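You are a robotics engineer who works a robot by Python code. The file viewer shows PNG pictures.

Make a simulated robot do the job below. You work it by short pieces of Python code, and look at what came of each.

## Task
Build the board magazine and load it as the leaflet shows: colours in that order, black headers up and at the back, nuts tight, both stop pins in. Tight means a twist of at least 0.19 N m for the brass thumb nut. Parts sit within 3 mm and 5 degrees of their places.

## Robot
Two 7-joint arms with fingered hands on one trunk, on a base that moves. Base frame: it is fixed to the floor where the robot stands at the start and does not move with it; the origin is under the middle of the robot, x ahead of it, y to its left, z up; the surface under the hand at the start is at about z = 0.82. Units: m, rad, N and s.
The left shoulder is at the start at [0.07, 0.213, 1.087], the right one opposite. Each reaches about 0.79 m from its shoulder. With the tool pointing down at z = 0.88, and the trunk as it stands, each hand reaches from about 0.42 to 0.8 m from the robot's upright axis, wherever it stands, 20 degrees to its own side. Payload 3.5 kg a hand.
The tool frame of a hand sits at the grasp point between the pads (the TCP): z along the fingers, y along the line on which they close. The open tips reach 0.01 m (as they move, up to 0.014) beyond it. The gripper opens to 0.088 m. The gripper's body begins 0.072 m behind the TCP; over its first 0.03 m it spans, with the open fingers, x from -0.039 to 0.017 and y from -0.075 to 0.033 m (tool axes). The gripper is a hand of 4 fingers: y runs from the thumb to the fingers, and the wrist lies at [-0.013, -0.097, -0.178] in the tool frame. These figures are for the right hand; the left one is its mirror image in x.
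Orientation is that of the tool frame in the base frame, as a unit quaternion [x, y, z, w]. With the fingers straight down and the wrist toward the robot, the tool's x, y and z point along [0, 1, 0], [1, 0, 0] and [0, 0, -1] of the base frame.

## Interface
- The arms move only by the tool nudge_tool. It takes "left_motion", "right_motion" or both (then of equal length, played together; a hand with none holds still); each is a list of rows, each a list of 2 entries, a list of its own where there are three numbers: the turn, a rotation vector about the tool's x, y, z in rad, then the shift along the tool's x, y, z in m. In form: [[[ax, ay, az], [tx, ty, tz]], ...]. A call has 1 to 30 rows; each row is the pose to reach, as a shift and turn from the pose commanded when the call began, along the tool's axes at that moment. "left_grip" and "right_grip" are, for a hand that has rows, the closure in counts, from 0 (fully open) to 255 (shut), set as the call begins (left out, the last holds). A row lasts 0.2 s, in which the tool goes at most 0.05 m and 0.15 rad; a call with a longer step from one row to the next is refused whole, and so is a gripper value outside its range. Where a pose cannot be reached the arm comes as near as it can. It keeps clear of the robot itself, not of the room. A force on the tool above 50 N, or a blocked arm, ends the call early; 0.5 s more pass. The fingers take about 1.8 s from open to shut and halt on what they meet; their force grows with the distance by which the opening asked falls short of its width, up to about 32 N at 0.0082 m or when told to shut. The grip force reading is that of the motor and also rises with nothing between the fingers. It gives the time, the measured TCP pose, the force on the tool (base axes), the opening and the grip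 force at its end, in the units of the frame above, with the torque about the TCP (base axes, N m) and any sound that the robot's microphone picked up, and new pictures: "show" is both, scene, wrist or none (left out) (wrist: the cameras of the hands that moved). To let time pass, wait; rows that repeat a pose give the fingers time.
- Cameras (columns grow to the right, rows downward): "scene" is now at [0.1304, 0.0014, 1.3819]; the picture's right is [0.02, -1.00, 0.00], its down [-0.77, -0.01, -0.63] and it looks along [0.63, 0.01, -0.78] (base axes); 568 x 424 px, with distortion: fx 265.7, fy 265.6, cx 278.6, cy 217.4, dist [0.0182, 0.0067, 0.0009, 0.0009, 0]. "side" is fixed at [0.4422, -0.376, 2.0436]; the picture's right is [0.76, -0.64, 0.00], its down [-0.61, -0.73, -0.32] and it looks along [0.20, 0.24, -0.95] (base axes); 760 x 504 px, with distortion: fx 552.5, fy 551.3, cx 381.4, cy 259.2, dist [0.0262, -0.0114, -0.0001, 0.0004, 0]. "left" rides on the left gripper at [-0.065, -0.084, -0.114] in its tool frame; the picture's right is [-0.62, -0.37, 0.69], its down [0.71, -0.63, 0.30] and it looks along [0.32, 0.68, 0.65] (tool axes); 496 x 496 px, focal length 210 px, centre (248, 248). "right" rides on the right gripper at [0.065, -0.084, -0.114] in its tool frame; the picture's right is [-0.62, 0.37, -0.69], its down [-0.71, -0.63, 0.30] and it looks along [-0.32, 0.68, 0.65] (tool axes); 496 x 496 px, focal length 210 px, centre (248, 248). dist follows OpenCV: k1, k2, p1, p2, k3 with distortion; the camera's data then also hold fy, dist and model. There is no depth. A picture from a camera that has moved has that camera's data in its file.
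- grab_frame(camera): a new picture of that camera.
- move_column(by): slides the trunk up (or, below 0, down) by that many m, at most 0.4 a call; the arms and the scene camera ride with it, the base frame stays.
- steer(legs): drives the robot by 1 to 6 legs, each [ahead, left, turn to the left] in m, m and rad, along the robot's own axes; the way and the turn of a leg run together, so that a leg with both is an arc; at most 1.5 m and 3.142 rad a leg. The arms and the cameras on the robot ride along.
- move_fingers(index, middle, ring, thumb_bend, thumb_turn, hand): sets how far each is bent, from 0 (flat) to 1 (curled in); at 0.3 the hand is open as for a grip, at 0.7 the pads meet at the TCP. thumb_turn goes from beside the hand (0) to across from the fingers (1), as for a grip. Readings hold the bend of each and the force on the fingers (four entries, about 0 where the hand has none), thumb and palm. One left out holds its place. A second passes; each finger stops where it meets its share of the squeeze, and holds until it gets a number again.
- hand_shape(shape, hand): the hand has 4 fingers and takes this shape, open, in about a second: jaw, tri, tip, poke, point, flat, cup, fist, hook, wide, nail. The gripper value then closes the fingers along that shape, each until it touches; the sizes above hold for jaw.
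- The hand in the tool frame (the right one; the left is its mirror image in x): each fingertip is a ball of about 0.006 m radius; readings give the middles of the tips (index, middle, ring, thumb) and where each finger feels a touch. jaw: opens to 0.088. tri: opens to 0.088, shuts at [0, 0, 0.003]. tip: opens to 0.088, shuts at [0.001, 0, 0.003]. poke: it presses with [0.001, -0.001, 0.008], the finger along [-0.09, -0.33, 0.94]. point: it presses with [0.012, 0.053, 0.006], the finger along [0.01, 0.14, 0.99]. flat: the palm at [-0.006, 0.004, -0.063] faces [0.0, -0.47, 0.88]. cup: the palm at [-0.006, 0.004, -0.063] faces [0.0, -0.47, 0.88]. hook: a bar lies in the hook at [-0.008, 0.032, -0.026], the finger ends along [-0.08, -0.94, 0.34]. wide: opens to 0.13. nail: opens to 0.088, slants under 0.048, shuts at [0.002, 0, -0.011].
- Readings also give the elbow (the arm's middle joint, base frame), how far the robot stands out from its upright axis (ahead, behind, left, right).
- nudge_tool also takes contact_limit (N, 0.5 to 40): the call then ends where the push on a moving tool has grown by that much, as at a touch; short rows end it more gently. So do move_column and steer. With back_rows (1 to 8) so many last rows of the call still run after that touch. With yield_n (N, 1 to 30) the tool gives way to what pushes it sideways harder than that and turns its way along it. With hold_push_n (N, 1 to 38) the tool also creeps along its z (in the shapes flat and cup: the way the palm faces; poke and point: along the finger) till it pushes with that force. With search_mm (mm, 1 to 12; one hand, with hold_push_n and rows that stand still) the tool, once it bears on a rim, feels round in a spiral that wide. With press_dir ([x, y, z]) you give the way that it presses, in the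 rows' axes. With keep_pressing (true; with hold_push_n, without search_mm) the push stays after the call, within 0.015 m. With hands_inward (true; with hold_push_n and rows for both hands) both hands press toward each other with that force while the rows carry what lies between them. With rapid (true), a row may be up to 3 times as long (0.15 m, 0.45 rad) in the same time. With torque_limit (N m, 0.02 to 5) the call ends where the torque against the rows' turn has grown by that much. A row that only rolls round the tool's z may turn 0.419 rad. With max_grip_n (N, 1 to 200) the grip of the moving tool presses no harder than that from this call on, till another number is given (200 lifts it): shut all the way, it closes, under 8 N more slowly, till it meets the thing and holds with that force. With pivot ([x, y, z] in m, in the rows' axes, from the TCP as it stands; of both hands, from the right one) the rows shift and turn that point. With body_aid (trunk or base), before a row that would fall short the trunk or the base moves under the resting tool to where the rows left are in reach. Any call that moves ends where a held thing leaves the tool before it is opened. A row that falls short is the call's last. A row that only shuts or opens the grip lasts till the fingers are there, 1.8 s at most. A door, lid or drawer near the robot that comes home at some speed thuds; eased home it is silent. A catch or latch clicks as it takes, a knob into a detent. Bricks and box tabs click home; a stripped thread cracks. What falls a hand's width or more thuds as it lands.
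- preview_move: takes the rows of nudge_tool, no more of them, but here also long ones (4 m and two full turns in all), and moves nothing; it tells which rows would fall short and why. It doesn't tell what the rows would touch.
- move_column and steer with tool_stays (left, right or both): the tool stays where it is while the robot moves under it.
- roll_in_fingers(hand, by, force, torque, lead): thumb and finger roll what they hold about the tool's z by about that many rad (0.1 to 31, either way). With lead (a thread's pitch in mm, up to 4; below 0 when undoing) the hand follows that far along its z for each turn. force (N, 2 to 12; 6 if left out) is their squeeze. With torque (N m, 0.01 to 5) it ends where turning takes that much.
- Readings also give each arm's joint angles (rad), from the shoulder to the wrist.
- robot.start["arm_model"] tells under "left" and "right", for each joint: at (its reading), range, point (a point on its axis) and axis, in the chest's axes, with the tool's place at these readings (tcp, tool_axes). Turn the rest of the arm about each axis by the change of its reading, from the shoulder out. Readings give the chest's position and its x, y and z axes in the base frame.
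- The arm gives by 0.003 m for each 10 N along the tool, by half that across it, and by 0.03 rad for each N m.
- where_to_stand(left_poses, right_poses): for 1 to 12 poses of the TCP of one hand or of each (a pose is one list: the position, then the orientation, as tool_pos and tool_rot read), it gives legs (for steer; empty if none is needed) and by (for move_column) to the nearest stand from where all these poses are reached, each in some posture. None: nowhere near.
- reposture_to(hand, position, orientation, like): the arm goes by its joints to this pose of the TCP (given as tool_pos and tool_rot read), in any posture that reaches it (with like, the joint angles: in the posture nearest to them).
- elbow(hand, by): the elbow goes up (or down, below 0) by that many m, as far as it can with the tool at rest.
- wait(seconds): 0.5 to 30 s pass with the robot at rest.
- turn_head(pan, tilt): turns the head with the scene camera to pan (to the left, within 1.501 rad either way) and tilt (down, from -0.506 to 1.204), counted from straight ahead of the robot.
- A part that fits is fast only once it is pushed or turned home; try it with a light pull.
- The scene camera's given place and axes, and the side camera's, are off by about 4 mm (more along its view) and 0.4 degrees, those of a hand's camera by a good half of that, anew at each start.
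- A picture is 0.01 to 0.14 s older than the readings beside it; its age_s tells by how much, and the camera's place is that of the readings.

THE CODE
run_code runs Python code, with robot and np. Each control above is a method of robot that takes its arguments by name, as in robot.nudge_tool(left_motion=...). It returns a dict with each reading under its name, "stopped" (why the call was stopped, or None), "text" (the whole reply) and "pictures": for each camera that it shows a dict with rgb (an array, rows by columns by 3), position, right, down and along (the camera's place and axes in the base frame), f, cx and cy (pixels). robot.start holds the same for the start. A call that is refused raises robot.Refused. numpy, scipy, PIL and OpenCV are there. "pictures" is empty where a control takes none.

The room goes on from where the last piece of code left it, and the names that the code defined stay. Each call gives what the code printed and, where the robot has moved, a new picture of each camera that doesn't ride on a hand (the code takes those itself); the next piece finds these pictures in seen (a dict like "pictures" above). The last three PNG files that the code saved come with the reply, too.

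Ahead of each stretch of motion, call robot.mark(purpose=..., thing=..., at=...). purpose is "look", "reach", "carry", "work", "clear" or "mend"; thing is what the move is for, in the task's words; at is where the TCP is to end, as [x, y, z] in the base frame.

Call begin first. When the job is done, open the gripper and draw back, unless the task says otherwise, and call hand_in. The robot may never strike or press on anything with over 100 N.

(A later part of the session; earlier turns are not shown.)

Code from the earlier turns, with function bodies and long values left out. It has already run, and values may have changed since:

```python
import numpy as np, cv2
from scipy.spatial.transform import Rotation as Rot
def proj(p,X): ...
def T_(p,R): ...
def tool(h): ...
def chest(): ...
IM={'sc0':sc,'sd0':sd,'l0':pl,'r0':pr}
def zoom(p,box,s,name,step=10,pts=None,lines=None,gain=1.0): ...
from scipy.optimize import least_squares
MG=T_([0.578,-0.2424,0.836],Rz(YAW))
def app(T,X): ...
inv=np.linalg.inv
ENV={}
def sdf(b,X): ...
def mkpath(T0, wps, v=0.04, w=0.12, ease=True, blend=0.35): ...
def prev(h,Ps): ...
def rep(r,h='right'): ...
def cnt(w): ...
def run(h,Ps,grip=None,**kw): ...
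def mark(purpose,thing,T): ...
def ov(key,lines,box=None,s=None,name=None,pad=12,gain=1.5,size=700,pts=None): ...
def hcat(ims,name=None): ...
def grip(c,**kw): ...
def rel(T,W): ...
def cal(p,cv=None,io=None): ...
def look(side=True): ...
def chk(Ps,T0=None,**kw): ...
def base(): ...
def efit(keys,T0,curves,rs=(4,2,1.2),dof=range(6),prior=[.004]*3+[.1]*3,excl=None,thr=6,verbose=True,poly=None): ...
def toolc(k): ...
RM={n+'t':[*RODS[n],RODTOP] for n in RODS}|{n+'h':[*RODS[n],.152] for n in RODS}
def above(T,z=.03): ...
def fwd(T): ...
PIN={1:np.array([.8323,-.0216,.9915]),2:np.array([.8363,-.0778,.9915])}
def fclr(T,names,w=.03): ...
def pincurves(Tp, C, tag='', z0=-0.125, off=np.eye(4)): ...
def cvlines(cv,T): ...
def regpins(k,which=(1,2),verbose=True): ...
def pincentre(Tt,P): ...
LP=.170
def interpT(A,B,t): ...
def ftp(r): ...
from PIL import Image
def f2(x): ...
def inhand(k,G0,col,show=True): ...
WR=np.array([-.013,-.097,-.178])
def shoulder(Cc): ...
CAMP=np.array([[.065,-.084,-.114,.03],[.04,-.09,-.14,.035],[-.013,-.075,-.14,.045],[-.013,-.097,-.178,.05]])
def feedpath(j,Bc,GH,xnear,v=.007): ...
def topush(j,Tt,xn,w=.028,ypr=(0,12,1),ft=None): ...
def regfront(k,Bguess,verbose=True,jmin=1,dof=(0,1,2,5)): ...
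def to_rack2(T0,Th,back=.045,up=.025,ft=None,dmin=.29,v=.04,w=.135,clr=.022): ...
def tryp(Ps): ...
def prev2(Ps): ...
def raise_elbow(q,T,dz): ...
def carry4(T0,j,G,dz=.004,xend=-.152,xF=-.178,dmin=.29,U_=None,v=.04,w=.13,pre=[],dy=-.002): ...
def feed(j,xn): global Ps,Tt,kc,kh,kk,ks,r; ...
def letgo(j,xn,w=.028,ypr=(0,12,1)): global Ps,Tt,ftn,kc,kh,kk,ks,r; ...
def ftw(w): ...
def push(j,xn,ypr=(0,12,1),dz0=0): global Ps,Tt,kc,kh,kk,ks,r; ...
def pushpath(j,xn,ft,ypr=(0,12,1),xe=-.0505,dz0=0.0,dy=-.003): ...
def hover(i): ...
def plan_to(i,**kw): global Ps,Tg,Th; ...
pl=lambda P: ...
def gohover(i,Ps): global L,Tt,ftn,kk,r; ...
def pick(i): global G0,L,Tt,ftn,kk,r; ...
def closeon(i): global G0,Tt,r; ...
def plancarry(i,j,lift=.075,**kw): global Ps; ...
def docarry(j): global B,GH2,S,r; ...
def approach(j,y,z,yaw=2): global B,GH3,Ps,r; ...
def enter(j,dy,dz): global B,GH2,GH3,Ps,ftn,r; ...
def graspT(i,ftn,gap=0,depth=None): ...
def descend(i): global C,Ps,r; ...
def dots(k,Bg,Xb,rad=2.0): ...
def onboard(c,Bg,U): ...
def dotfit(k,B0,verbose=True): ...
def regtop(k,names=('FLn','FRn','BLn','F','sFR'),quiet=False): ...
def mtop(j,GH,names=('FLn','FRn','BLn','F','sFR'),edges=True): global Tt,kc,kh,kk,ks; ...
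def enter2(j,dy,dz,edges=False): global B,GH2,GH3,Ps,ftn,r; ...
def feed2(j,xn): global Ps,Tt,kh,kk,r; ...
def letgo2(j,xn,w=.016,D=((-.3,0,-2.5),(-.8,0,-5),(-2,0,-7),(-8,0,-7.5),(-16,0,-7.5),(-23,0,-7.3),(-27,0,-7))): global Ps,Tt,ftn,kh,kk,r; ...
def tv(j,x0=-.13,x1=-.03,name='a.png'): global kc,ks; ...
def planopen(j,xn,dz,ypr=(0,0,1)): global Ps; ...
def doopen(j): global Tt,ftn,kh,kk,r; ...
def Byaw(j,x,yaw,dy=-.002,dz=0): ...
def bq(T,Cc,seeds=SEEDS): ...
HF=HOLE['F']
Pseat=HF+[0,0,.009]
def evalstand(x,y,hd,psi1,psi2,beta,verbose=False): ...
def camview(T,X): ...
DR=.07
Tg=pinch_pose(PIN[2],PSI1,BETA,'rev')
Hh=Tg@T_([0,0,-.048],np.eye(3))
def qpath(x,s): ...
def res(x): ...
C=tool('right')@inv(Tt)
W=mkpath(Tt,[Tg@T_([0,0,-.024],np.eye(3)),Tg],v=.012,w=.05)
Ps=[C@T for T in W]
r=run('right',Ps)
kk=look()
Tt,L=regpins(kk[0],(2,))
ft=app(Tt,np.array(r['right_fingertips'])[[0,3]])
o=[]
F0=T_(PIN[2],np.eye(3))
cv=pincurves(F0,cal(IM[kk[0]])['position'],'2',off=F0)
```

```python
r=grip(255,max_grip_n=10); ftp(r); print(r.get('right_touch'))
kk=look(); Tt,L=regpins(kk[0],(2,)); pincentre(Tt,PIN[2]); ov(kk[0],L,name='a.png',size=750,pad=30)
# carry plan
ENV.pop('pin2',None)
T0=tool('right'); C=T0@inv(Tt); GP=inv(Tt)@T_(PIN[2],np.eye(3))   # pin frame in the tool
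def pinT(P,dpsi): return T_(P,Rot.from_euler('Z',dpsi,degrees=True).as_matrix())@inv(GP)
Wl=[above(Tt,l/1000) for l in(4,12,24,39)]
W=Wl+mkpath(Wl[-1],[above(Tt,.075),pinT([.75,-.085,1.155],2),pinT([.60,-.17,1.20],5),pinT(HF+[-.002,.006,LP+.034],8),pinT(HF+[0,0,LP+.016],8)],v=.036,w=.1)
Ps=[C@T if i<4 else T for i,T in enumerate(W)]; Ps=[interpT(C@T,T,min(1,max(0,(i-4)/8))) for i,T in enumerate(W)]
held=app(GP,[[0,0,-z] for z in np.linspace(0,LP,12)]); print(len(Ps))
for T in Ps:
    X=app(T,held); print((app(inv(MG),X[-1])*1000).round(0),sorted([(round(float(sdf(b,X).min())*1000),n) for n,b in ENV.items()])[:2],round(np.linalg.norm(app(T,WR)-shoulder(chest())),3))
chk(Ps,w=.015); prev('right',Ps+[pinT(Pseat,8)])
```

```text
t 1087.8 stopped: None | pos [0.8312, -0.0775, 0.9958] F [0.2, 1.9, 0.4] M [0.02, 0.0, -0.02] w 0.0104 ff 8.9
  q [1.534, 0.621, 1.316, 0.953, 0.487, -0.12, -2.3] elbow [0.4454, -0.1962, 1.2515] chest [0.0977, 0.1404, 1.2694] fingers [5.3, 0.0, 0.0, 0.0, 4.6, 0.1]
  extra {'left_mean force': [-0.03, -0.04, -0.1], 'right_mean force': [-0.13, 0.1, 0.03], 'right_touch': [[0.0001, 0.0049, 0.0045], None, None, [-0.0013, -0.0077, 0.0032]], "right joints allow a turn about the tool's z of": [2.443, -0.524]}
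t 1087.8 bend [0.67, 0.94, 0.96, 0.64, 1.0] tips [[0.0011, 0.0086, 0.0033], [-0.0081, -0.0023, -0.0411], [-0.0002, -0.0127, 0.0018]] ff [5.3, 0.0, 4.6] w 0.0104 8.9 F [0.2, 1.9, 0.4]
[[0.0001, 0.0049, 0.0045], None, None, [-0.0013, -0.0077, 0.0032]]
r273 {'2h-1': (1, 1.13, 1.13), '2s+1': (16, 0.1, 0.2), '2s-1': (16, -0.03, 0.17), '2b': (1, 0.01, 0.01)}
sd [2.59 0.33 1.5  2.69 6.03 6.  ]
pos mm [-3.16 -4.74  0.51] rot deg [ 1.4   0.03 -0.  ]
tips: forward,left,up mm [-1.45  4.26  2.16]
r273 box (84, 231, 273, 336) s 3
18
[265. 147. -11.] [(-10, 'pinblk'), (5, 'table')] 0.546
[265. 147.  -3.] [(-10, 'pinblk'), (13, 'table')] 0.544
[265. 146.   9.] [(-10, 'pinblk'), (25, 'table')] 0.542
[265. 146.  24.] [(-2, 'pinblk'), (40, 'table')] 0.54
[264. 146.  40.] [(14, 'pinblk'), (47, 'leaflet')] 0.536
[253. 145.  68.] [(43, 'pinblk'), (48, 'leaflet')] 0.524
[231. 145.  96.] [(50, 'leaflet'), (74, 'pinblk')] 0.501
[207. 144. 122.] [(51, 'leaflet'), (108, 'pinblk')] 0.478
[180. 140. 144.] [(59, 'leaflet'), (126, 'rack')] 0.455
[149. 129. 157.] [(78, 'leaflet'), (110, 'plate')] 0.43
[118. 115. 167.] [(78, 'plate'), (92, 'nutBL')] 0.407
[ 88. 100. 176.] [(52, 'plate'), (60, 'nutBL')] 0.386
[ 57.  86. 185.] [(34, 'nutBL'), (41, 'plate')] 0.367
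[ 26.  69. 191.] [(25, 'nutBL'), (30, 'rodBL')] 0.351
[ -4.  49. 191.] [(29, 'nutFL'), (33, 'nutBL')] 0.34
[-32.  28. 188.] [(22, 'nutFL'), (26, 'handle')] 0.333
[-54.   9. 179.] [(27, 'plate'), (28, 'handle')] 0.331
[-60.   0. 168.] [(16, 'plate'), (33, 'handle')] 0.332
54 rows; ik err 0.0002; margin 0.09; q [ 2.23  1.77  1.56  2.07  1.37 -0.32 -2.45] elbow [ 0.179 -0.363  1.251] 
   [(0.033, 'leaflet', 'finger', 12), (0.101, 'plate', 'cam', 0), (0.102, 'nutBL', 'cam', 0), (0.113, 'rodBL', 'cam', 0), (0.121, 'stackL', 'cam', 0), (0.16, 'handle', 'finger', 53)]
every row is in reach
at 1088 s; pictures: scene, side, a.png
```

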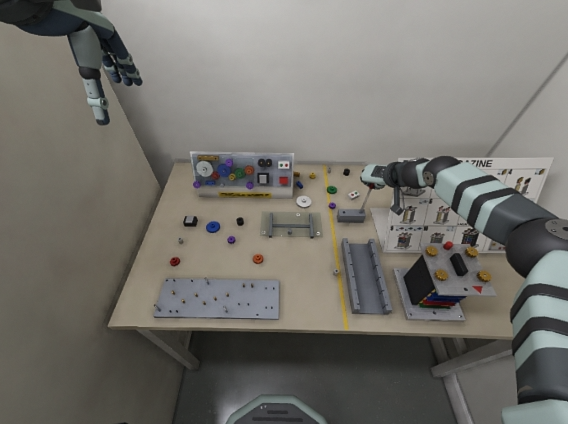

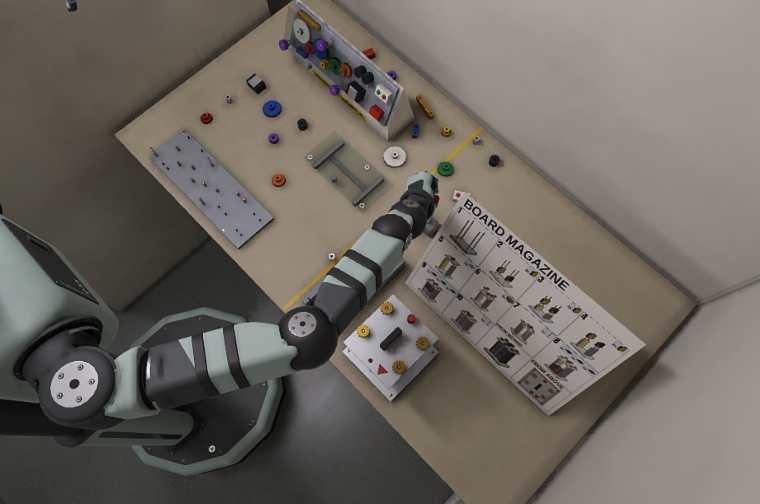

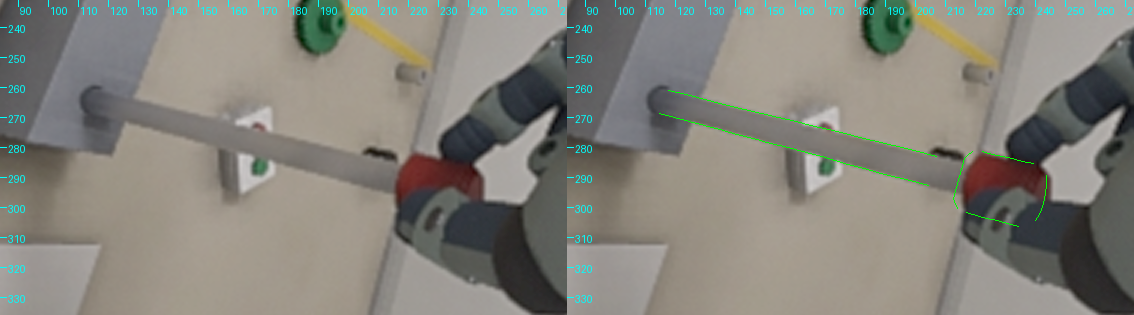

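```python
T0=tool('right'); ftn=np.array(r['right_fingertips']); hc=(ftn[0]+ftn[3])/2; hc=np.array([.0003,-.002,.0035])
GP=inv(T0)@T_(app(T0,hc),Rot.from_euler('X',1.4,degrees=True).as_matrix())
held=app(GP,[[0,0,-z] for z in np.linspace(0,LP,12)]); ax=(T0@GP)[:3,2]
Wl=[T_(T0[:3,3]+ax*l/1000*np.array([.5,.5,1]),T0[:3,:3]) for l in(4,12,24,39)]
for dp in(0,4,8):
    Ps=Wl+mkpath(Wl[-1],[above(Wl[-1],.036),pinT([.75,-.085,1.155],0),pinT([.60,-.17,1.20],dp/2),pinT(HF+[-.003,.008,LP+.036],dp),pinT(HF+[0,0,LP+.016],dp)],v=.034,w=.1)
    print(dp,len(Ps),round(np.linalg.norm(app(Ps[-1],WR)-shoulder(chest())),3)); chk(Ps,w=.015,held=held,skip=('pinblk','table')); prev('right',Ps+[pinT(Pseat,dp)])
    print(bq(Ps[-1],chest(),[np.array([1.6,1.8,2.,2.1,1.1,-.4,-2.4])]),fclr(pinT(Pseat,dp),['plate','handle','nutFL','nutFR','rodFL','rodFR'],.03))
```

```text
0 19 0.318
57 rows; ik err 0.0002; margin 0.09; q [ 2.24  1.78  1.57  2.14  1.36 -0.21 -2.29] elbow [ 0.177 -0.363  1.249] 
   [(0.016, 'plate*', 'held', 56), (0.023, 'nutFL*', 'held', 48), (0.025, 'handle*', 'held', 51), (0.025, 'nutBL*', 'held', 43), (0.026, 'rodFL*', 'held', 48), (0.03, 'rodBL*', 'held', 43)]
every row is in reach
(0.29362703853414684, array([ 1.6138,  1.8203,  2.0518,  2.1608,  1.1725, -0.2554, -2.2637])) (0.004, 'plate')
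4 19 0.325
57 rows; ik err 0.0002; margin 0.09; q [ 2.23  1.78  1.57  2.11  1.36 -0.27 -2.38] elbow [ 0.177 -0.363  1.249] 
   [(0.016, 'plate*', 'held', 56), (0.023, 'nutFL*', 'held', 48), (0.025, 'handle*', 'held', 51), (0.025, 'nutBL*', 'held', 43), (0.026, 'rodFL*', 'held', 48), (0.03, 'rodBL*', 'held', 43)]
every row is in reach
(0.29628558944728023, array([ 1.6098,  1.8186,  2.0469,  2.1245,  1.1698, -0.3152, -2.345 ])) (0.004, 'plate')
8 19 0.334
57 rows; ik err 0.0002; margin 0.09; q [ 2.23  1.77  1.56  2.07  1.37 -0.32 -2.46] elbow [ 0.178 -0.363  1.25 ] 
   [(0.016, 'plate*', 'held', 56), (0.023, 'nutFL*', 'held', 48), (0.025, 'handle*', 'held', 51), (0.025, 'nutBL*', 'held', 43), (0.026, 'rodFL*', 'held', 48), (0.03, 'rodBL*', 'held', 43)]
every row is in reach
(0.2911174853665397, array([ 1.604 ,  1.8122,  2.0452,  2.0859,  1.175 , -0.374 , -2.4262])) (0.004, 'plate')
at 1088 s; pictures: scene, side
```

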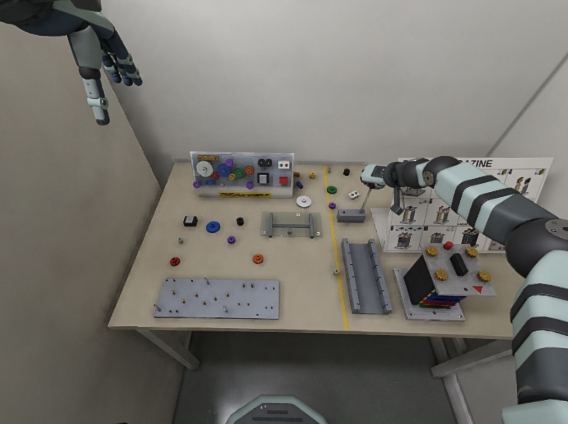

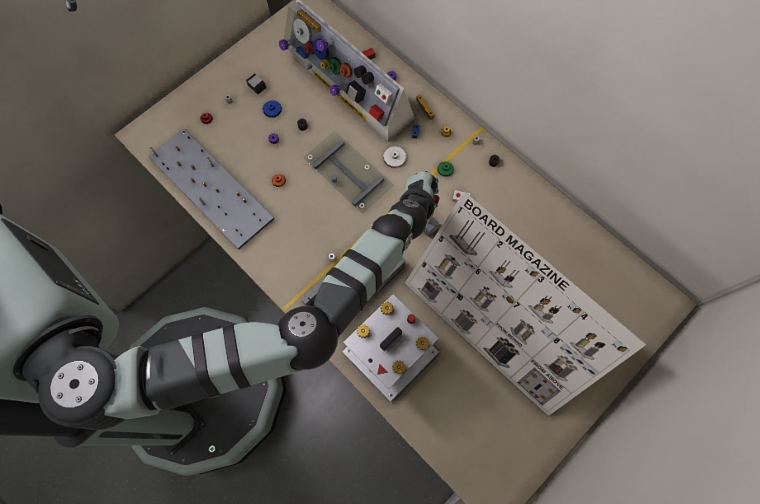

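```python
dp=4
Ps=Wl+mkpath(Wl[-1],[above(Wl[-1],.036),pinT([.75,-.085,1.155],0),pinT([.60,-.17,1.20],dp/2),pinT(HF+[-.003,.008,LP+.036],dp),pinT(HF+[0,0,LP+.016],dp)],v=.034,w=.1)
mark('carry','front stop pin',Ps[-1]); r=run('right',Ps); ftp(r); print(r.get('right_touch'))
kk=look(); Image.fromarray(IM[kk[0]]['rgb']).resize((992,992),Image.LANCZOS).save('b.png')
for k in (kk[0],kk[2],kk[1]):
    c=cal(IM[k]); print(k,{n:proj(c,app(MG,RM[n]))[0].round(0).tolist() for n in('FLn','FRn','BLn','BRn','F','bF','sFL','sFR')})
c=cal(IM[kk[2]]); u=proj(c,HF)[0].astype(int); zoom(IM[kk[2]],(u[0]-70,u[1]-110,u[0]+70,u[1]+50),6,'a.png')
```

```text
t 1089.0 stopped: stopped in row 4 (right hand): the held thing left the tool; the commanded pose is now the measured one | pos [0.8309, -0.0775, 1.0109] F [1.3, 0.1, -0.2] M [0.03, 0.02, 0.01] w 0.0056 ff 10.5
  q [1.574, 0.627, 1.299, 0.969, 0.506, -0.127, -2.281] elbow [0.4442, -0.1981, 1.2612] chest [0.0979, 0.1402, 1.2694] fingers [0.0, 0.1, 0.1, 0.0, 0.0, 0.0]
  extra {"right joints allow a turn about the tool's z of": [2.618, -0.524], 'stopped in row 4 (right hand)': 'the held thing left the tool; the commanded pose is now the measured one'}
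  err mm [ 313.9364  168.7239 -166.4079] deg [ 1.3994  0.0489 -3.9998]
t 1089.0 bend [0.71, 0.97, 0.98, 0.67, 1.0] tips [[0.002, 0.0039, 0.0019], [-0.0065, -0.0035, -0.0453], [-0.0001, -0.0053, 0.0012]] ff [0.0, 0.1, 0.0] w 0.0056 10.5 F [1.3, 0.1, -0.2]
None
r274 {'FLn': [-10000.0, -10000.0], 'FRn': [-10000.0, -10000.0], 'BLn': [-10000.0, -10000.0], 'BRn': [-10000.0, -10000.0], 'F': [-10000.0, -10000.0], 'bF': [-10000.0, -10000.0], 'sFL': [-10000.0, -10000.0], 'sFR': [-10000.0, -10000.0]}
sc274 {'FLn': [442.0, 274.0], 'FRn': [485.0, 275.0], 'BLn': [432.0, 250.0], 'BRn': [472.0, 251.0], 'F': [465.0, 289.0], 'bF': [434.0, 312.0], 'sFL': [410.0, 314.0], 'sFR': [461.0, 316.0]}
sd274 {'FLn': [363.0, 330.0], 'FRn': [398.0, 367.0], 'BLn': [387.0, 307.0], 'BRn': [422.0, 343.0], 'F': [370.0, 360.0], 'bF': [371.0, 370.0], 'sFL': [348.0, 351.0], 'sFR': [391.0, 395.0]}
at 1089 s; pictures: scene, side, b.png, a.png
```

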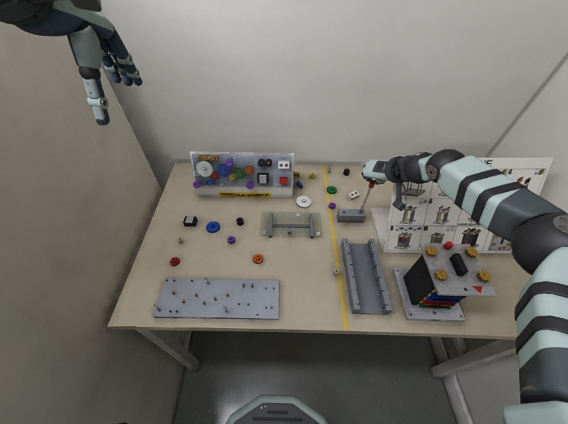

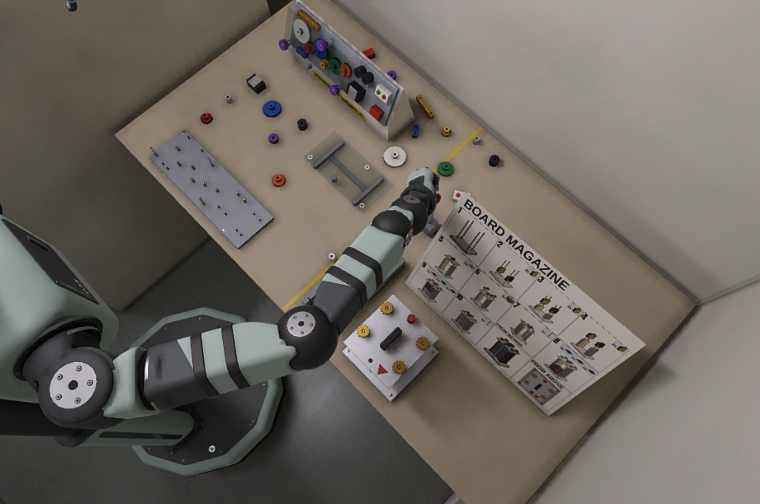

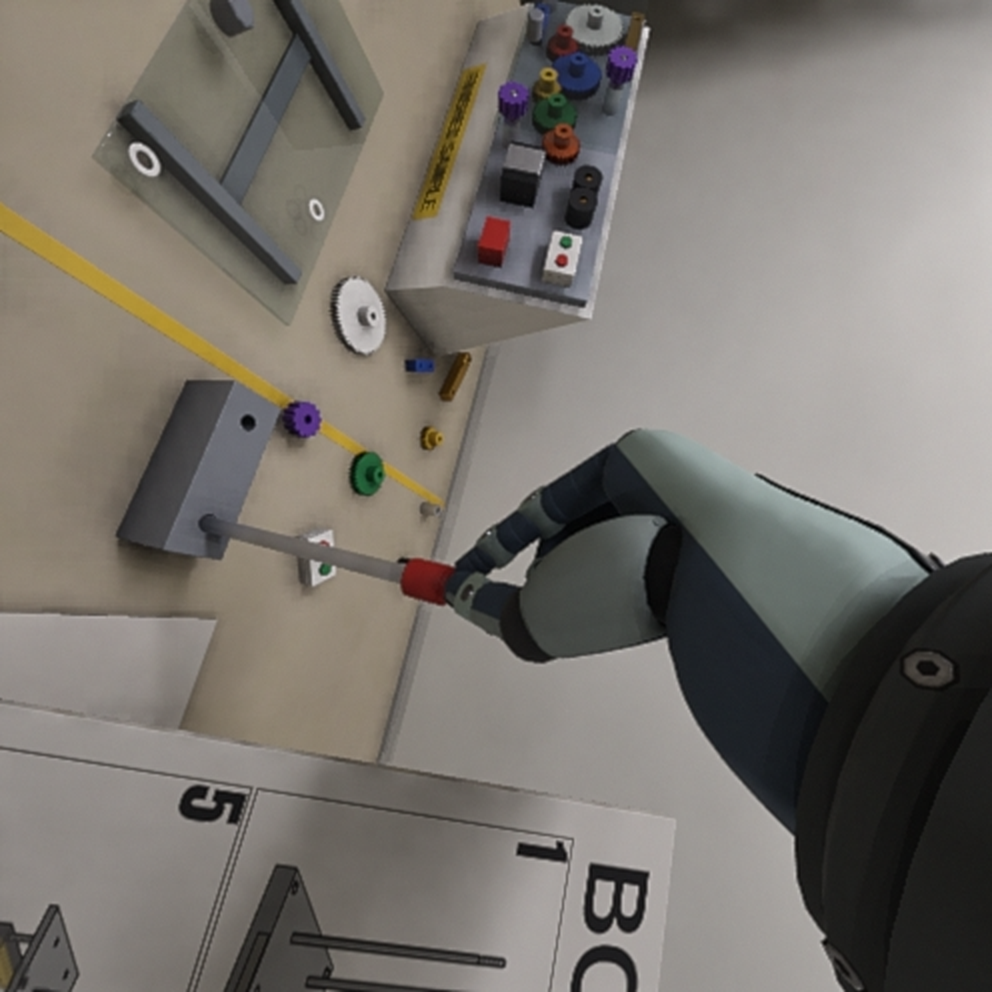

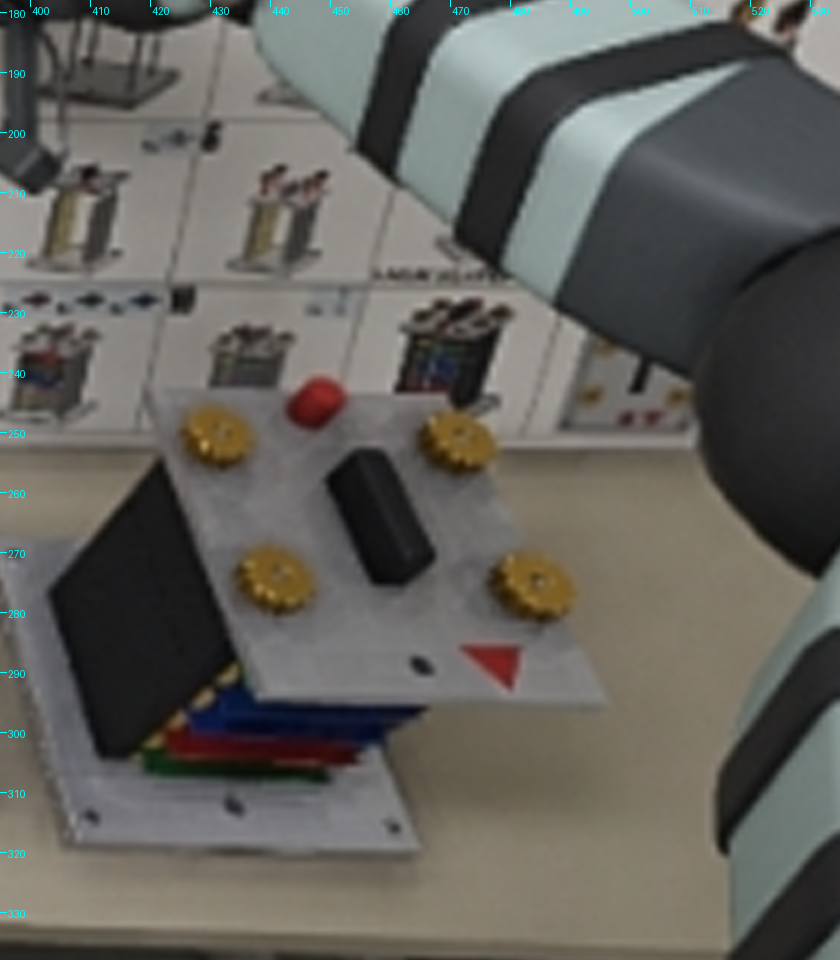

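```python
o=[]
for k in('sd270','sd271','sd272','sd273','sd274'):
    if k not in IM: continue
    c=cal(IM[k]); o.append(zoom(IM[k],(424,184,448,216),13,None,pts=proj(c,np.vstack([PIN[2]+[0,0,.009]])),gain=1.5))
hcat(o,'a.png')
o=[]
for k in('r272','r273','r274'):
    o.append(zoom(IM[k],(190,260,260,320),7,None,gain=1.8))
hcat(o,'b.png')
```

```text
at 1089 s; pictures: a.png, b.png
```

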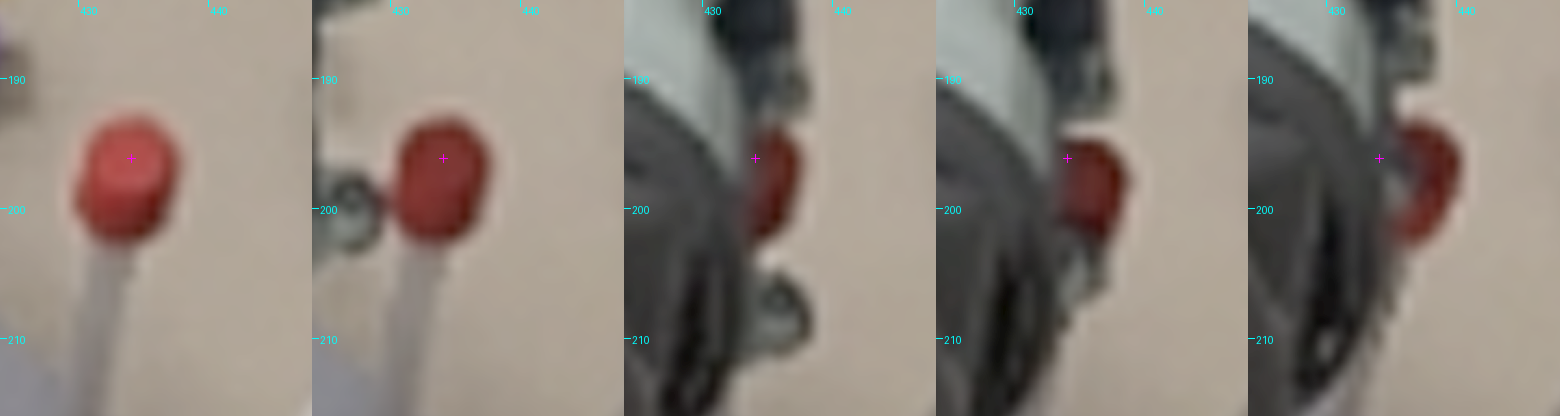

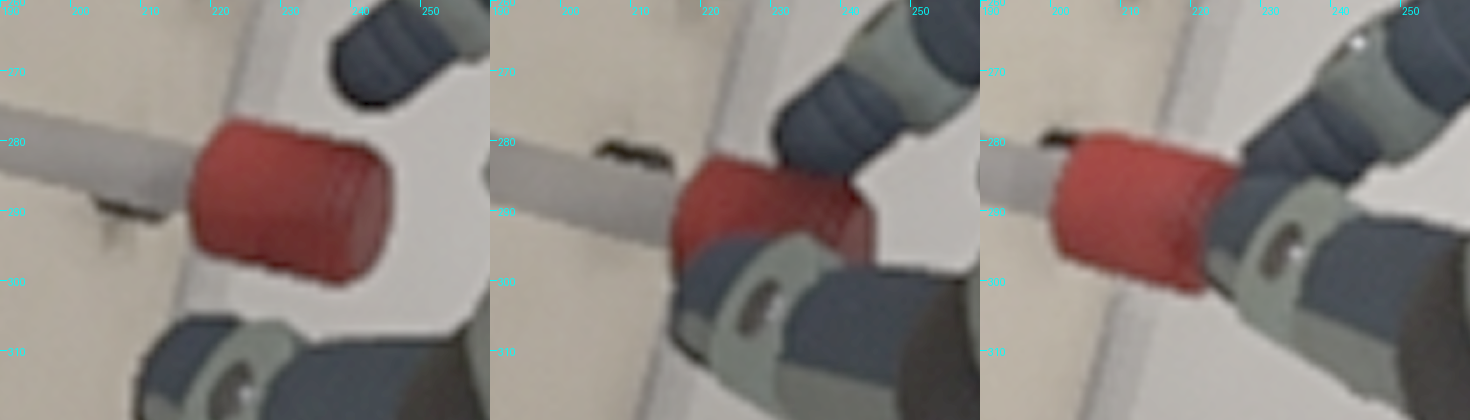

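```python
cs_=cal(IM['sd274'])
def backz(c,u,z):
    s=least_squares(lambda p:proj(c,np.array([p[0],p[1],z]))[0]-u,PIN[2][:2]); return np.array([*s.x,z])
def headfit(k,P0):
    F0=T_(P0,np.eye(3)); c=cal(IM[k]); im=IM[k]['rgb'].astype(float); red=im[...,0]-.5*(im[...,1]+im[...,2]); return red
# outline shift of the visible (forward) rim, sub-pixel, by the red channel
def rim(k,u0,angs):
    im=IM[k]['rgb'].astype(float); red=(im[...,0]-im[...,1])/(im.sum(-1)+1); o=[]
    from scipy.ndimage import map_coordinates as mc
    for a in angs:
        d=np.array([np.cos(a),np.sin(a)]); s=np.arange(0,7,.05); p=u0+s[:,None]*d; lum=mc(im[...,1],[p[:,1],p[:,0]],order=1)
        lo=lum[30:70].min(); hi=lum[-15:].mean(); i=np.where((lum[:-1]<(lo+hi)/2)&(lum[1:]>=(lo+hi)/2))[0]; o.append(p[i[-1]] if len(i) else [np.nan]*2)
    return np.array(o)
angs=np.radians(np.arange(-85,50,15)); ua=proj(cs_,PIN[2]+[0,0,.009])[0]
Ra=rim('sd271',ua,angs); sft=np.array([2.5,.2])
for it in range(3):
    Rb=rim('sd274',ua+sft,angs); Nn=np.c_[np.cos(angs),np.sin(angs)]; e=np.sum((Rb-Ra-sft)*Nn,1); ok=~np.isnan(e); sft=sft+np.linalg.lstsq(Nn[ok],e[ok],rcond=None)[0]
print(sft,e.round(2)); dP=backz(cs_,ua+sft,PIN[2][2]+.009)-backz(cs_,ua,PIN[2][2]+.009); print(dP*1000)
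P2=PIN[2]+dP*.95; piv=PIN[2]-[0,0,.15]; a=(P2-piv)/np.linalg.norm(P2-piv); Rp=Rot.from_rotvec(np.cross([0,0,1],a)).as_matrix(); F0=T_(P2,Rp)
k='r274'; cv=pincurves(F0,cal(IM[k])['position'],'2',off=F0)
Fg=efit([k],F0,cv,rs=(4,2.5,1.2),prior=[.002]*3+[.004]*3,poly=np.array([[224,282],[260,240],[495,240],[495,495],[224,320]],np.float32)); rel(Fg,F0)
Tt=F0@inv(Fg)@toolc(k); pincentre(Tt,P2); pincentre(tool('right'),P2); pincentre(toolc(k),P2); ov(k,cvlines(cv,Fg),name='a.png',size=750,pad=20)
```

```text
[2.7091 0.29  ] [-0.35 -0.    0.05  0.1   0.1   0.1  -0.05 -0.15 -0.15]
[ 3.8247 -4.1305  0.    ]
r274 {'2h+1': (5, 0.11, 0.17), '2h-1': (6, -0.08, 0.11), '2s+1': (14, -0.01, 0.18), '2s-1': (15, -0.02, 0.14), '2b': (6, 0.04, 0.18)}
sd [1.45 0.13 0.95 1.51 4.   4.  ]
pos mm [-3.18  0.32  0.62] rot deg [-0.22 -0.01  0.  ]
tips: forward,left,up mm [-4.29  1.86 15.99]
tips: forward,left,up mm [-7.98  0.17 17.19]
tips: forward,left,up mm [-7.27  0.68 16.68]
r274 box (86, 239, 249, 322) s 4
at 1089 s; pictures: a.png
```

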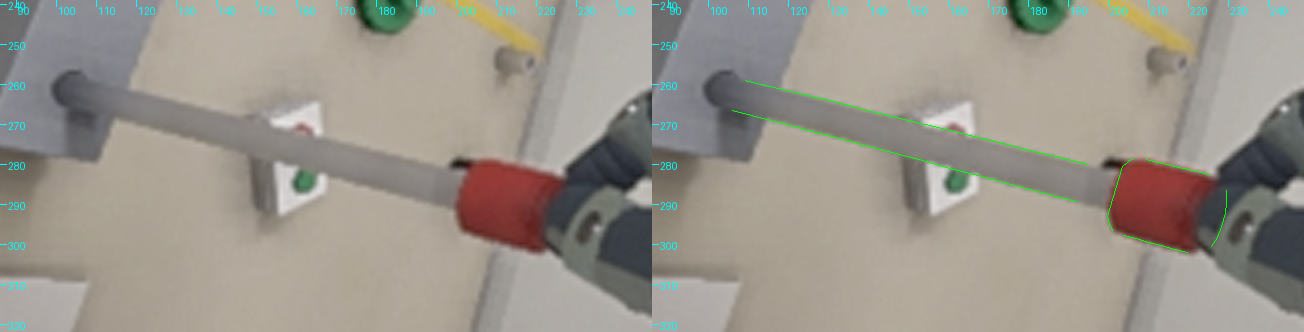

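```python
T0=tool('right'); f_=fwd(T0); l_=np.array([-f_[1],f_[0],0]); print(f_)
def flu(T,f,l,u): return T_(T[:3,3]+(f_*f+l_*l+np.array([0,0,u]))/1000,T[:3,:3])
Ps=[flu(T0,*d) for d in((1,.2,1),(3.5,.7,1.5),(6.3,1.3,.5),(7.8,1.7,-3.5),(8.3,1.7,-9),(8.3,1.7,-14.5),(8.3,1.7,-17.4))]
mark('mend','front stop pin',Ps[-1]); r=run('right',Ps,grip=cnt(.03)); ftp(r)
def pincheck(P):
    global kk,Tt
    kk=look(); k=kk[0]; a=(P-piv)/np.linalg.norm(P-piv); F0=T_(P,Rot.from_rotvec(np.cross([0,0,1],a)).as_matrix())
    cv=pincurves(F0,cal(IM[k])['position'],'2',off=F0)
    Fg=efit([k],F0,cv,rs=(4,2.5,1.2),prior=[.001]*3+[.004]*3,poly=np.array([[262,240],[495,240],[495,495],[262,320]],np.float32))
    Tt=F0@inv(Fg)@toolc(k); pincentre(Tt,P); pincentre(tool('right'),P); pincentre(toolc(k),P)
    ft=app(tool('right'),np.array(r['right_fingertips'])[[0,3]]); c=cal(IM[kk[1]])
    hcat([zoom(IM[k],(200,250,270,330),9,None,lines=[proj(cal(IM[k]),l) for l in cvlines(cv,Fg)],gain=1.6),zoom(IM[kk[1]],(422,182,452,218),20,None,pts=proj(c,np.vstack([ft,P,P+[0,0,.009]])),gain=1.5)],'a.png')
pincheck(P2)
```

```text
[ 0.8843 -0.4669  0.    ]
t 1090.8 stopped: None | pos [0.8402, -0.0814, 0.9944] F [0.3, 0.5, -0.4] M [0.0, 0.03, 0.0] w 0.0305 ff 0.0
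  q [1.536, 0.576, 1.278, 0.86, 0.464, -0.18, -2.293] elbow [0.4518, -0.1827, 1.2533] chest [0.0977, 0.1402, 1.2694] fingers [0.0, 0.0, 0.1, 0.0, 0.0, 0.0]
  extra {"right joints allow a turn about the tool's z of": [2.443, -0.349]}
  err mm [ 1.1665 -1.5279  0.9   ] deg [ 0.  0. -0.]
t 1090.8 bend [0.56, 0.93, 0.95, 0.57, 1.0] tips [[-0.0004, 0.0214, 0.0034], [-0.0071, -0.0036, -0.0399], [0.0003, -0.0218, 0.0032]] ff [0.0, 0.0, 0.0] w 0.0305 0.0 F [0.3, 0.5, -0.4]
r275 {'2h+1': (6, 0.39, 0.39), '2h-1': (6, -0.21, 0.21), '2s+1': (16, 0.07, 0.13), '2s-1': (15, -0.02, 0.1), '2b': (6, 0.18, 0.18), '2t': (6, 0.18, 0.18)}
sd [0.99 0.13 0.45 1.47 3.99 4.  ]
tips: forward,left,up mm [2.95 2.13 0.14]
tips: forward,left,up mm [2.06 1.07 0.69]
tips: forward,left,up mm [ 2.23  1.43 -0.9 ]
at 1091 s; pictures: scene, side, a.png
```

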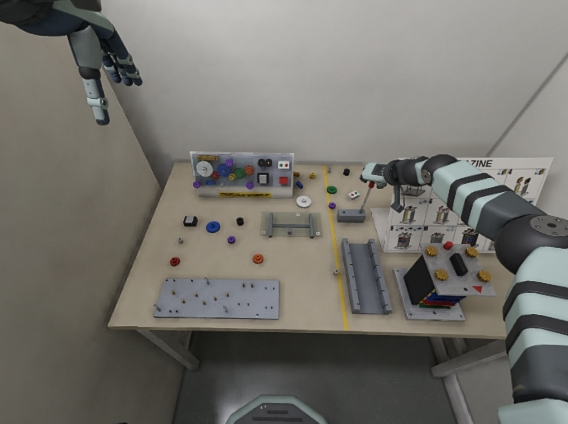

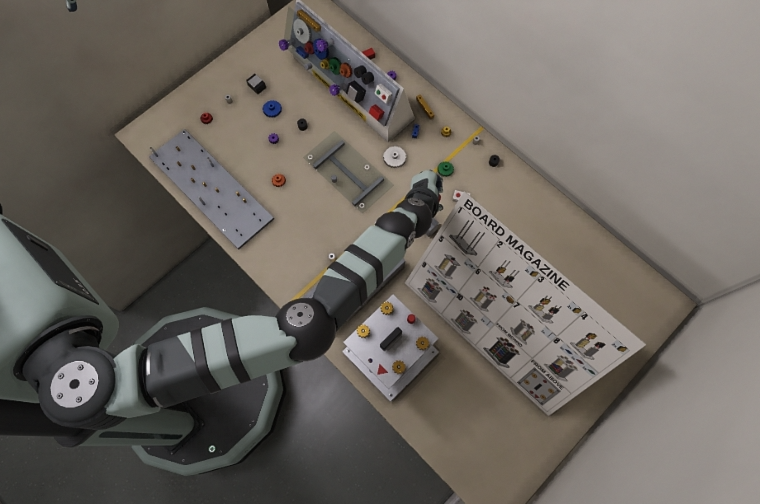

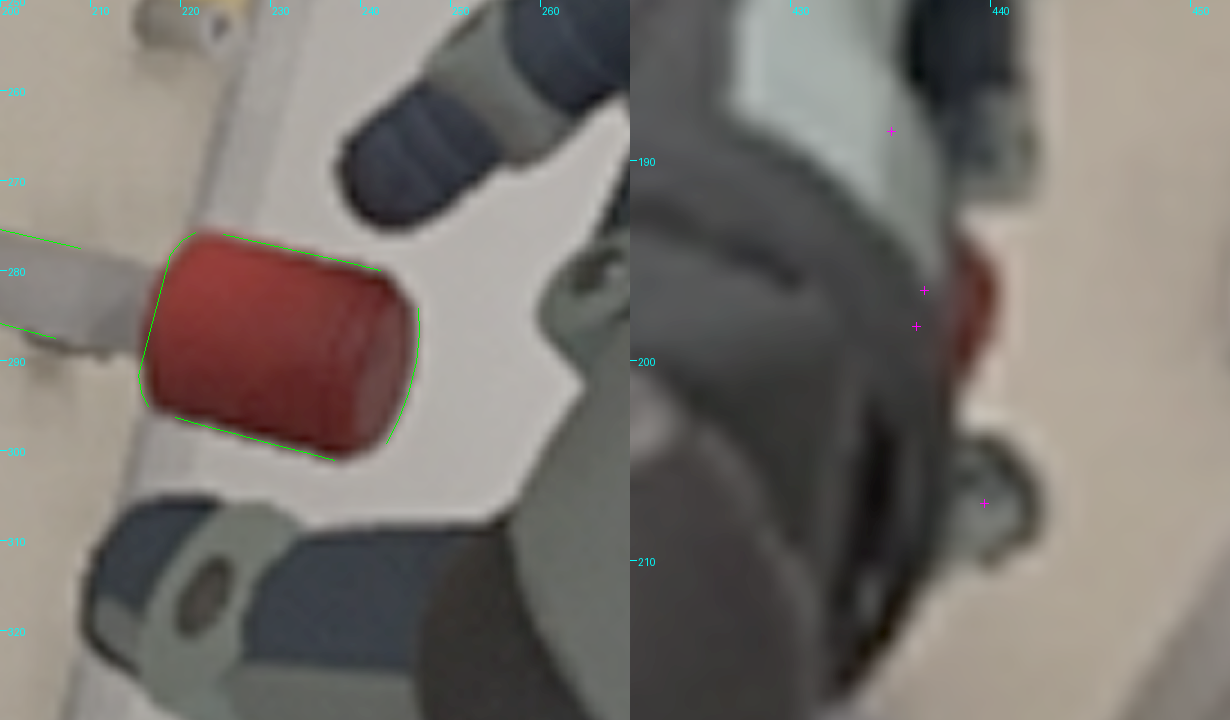

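```python
T0=tool('right'); Ps=[flu(T0,-1.1,.5,0)]*5
mark('mend','front stop pin',Ps[-1]); r=run('right',Ps,grip=255,max_grip_n=14); ftp(r); print(r.get('right_touch'))
pincheck(P2)
```

```text
t 1093.0 stopped: None | pos [0.839, -0.0792, 0.9939] F [0.3, -0.2, 0.2] M [0.0, 0.0, -0.01] w 0.0119 ff 13.4
  q [1.538, 0.583, 1.278, 0.878, 0.464, -0.171, -2.29] elbow [0.4523, -0.1876, 1.2511] chest [0.0977, 0.1403, 1.2694] fingers [12.6, 0.1, 0.0, 0.0, 12.5, 0.0]
  extra {'left_mean force': [-0.26, 0.01, 0.03], 'right_mean force': [-0.02, -0.09, 0.18], 'right_touch': [[0.0012, 0.008, 0.0031], None, None, [0.0007, -0.0072, 0.0017]], "right joints allow a turn about the tool's z of": [2.443, -0.349]}
  err mm [-0.4607  1.2442 -0.5   ] deg [-0.0269 -0.1068  0.0075]
t 1093.0 bend [0.64, 0.99, 1.0, 0.65, 1.0] tips [[-0.0004, 0.0128, 0.0033], [-0.0071, -0.0035, -0.0475], [0.0015, -0.0115, 0.003]] ff [12.6, 0.1, 12.5] w 0.0119 13.4 F [0.3, -0.2, 0.2]
[[0.0012, 0.008, 0.0031], None, None, [0.0007, -0.0072, 0.0017]]
r276 {'2h+1': (6, 0.41, 0.41), '2h-1': (4, -0.18, 0.18), '2s+1': (16, -0.01, 0.17), '2s-1': (16, -0.08, 0.15), '2b': (6, 0.07, 0.08), '2t': (5, 0.09, 0.09)}
sd [0.9  0.14 0.41 1.51 3.98 4.  ]
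tips: forward,left,up mm [4.07 0.66 0.52]
tips: forward,left,up mm [-0.02  2.45  0.2 ]
tips: forward,left,up mm [-0.25  1.    1.37]
at 1093 s; pictures: scene, side, a.png
```

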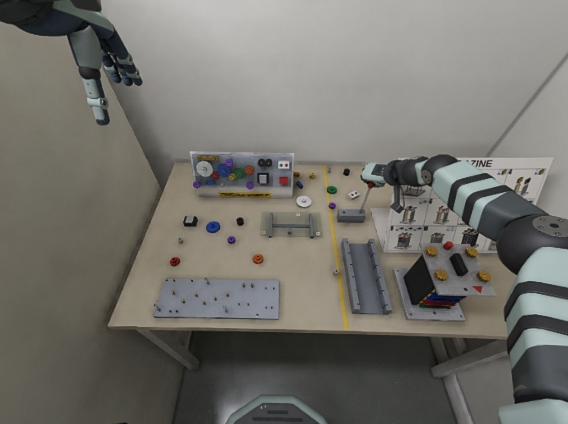

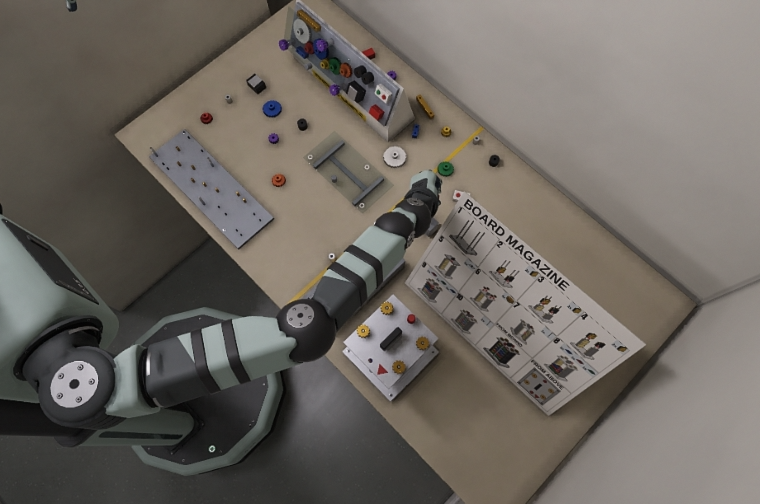

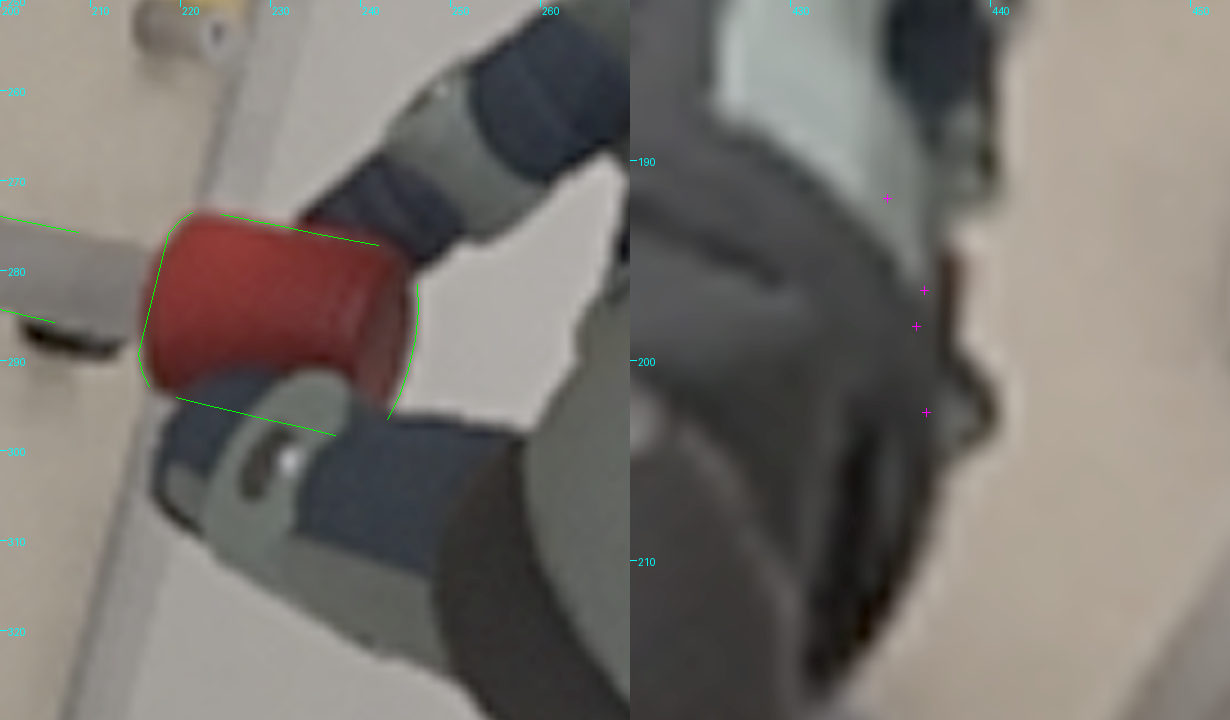

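```python
T0=tool('right'); hc=np.array([.0012,.0004,.0025])
GP=inv(T0)@T_(app(T0,hc),np.eye(3)); print((app(T0,hc)-PIN[2])*1000)
held=app(GP,[[0,0,-z] for z in np.linspace(0,LP,12)])
Wl=[flu(T0,f,l,u) for f,l,u in((-.3,.2,3),(-.6,.5,10),(-.8,.6,21),(-.8,.6,36))]; dp=4
Ps=Wl+mkpath(Wl[-1],[above(Wl[-1],.04),pinT([.75,-.085,1.155],0),pinT([.60,-.17,1.20],dp/2),pinT(HF+[-.003,.008,LP+.036],dp),pinT(HF+[0,0,LP+.016],dp)],v=.032,w=.1)
print([(app(inv(MG),app(T,held)[-1])*1000).round(0).tolist() for T in Ps[:8]])
chk(Ps,w=.015,held=held,skip=('pinblk','table')); prev('right',Ps+[pinT(Pseat,dp)])
mark('carry','front stop pin',Ps[-1]); r=run('right',Ps); ftp(r); print(r.get('right_touch'))
kk=look(); Image.fromarray(IM[kk[0]]['rgb']).resize((992,992),Image.LANCZOS).save('b.png')
for k in (kk[0],kk[2],kk[1]):
    c=cal(IM[k]); print(k,{n:proj(c,app(MG,RM[n]))[0].round(0).tolist() for n in('FLn','FRn','BLn','BRn','F','bF','sFL','sFR')})
c=cal(IM[kk[2]]); u=proj(c,HF)[0].astype(int); zoom(IM[kk[2]],(u[0]-70,u[1]-110,u[0]+100,u[1]+50),6,'a.png')
```

```text
[ 3.8191 -1.1248 -0.2703]
[[273.0, 146.0, -12.0], [273.0, 146.0, -5.0], [273.0, 146.0, 6.0], [273.0, 146.0, 21.0], [272.0, 146.0, 35.0], [265.0, 146.0, 61.0], [247.0, 146.0, 86.0], [224.0, 146.0, 108.0]]
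60 rows; ik err 0.0002; margin 0.09; q [ 2.26  1.79  1.54  2.08  1.36 -0.28 -2.39] elbow [ 0.176 -0.363  1.246] 
   [(0.016, 'plate*', 'held', 59), (0.023, 'nutFL*', 'held', 51), (0.025, 'handle*', 'held', 54), (0.025, 'nutBL*', 'held', 46), (0.025, 'rodFL*', 'held', 51), (0.03, 'rodBL*', 'held', 46)]
every row is in reach
t 1097.8 stopped: stopped in row 20 (right hand): the held thing left the tool; the commanded pose is now the measured one | pos [0.5166, -0.252, 1.178] F [-0.2, -0.3, -0.3] M [-0.01, 0.01, 0.02] w 0.0 ff 3.8
  q [2.29, 1.792, 1.52, 2.084, 1.374, -0.279, -2.398] elbow [0.1746, -0.3619, 1.2446] chest [0.0951, 0.1389, 1.2713] fingers [0.0, 0.1, 0.0, 0.1, 0.0, 0.0]
  extra {"right joints allow a turn about the tool's z of": [1.047, -0.175], 'heard': 'thud', 'stopped in row 20 (right hand)': 'the held thing left the tool; the commanded pose is now the measured one'}
  err mm [-0.558  -2.9837  1.0143] deg [-0.0477  0.0339  0.0313]
t 1097.8 bend [0.68, 0.93, 0.95, 0.7, 1.0] tips [[0.0008, 0.0054, 0.004], [-0.0069, -0.0028, -0.0399], [-0.0008, -0.0058, 0.0029]] ff [0.0, 0.1, 0.0] w 0.0 3.8 F [-0.2, -0.3, -0.3]
None
r277 {'FLn': [128.0, 226.0], 'FRn': [91.0, 304.0], 'BLn': [163.0, 246.0], 'BRn': [137.0, 311.0], 'F': [78.0, 253.0], 'bF': [9.0, 238.0], 'sFL': [30.0, 194.0], 'sFR': [-32.0, 285.0]}
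sc277 {'FLn': [441.0, 273.0], 'FRn': [484.0, 275.0], 'BLn': [431.0, 250.0], 'BRn': [471.0, 251.0], 'F': [464.0, 288.0], 'bF': [433.0, 312.0], 'sFL': [410.0, 314.0], 'sFR': [460.0, 316.0]}
sd277 {'FLn': [363.0, 330.0], 'FRn': [398.0, 367.0], 'BLn': [387.0, 307.0], 'BRn': [422.0, 343.0], 'F': [370.0, 360.0], 'bF': [371.0, 370.0], 'sFL': [348.0, 351.0], 'sFR': [391.0, 395.0]}
at 1098 s; pictures: scene, side, b.png, a.png
```

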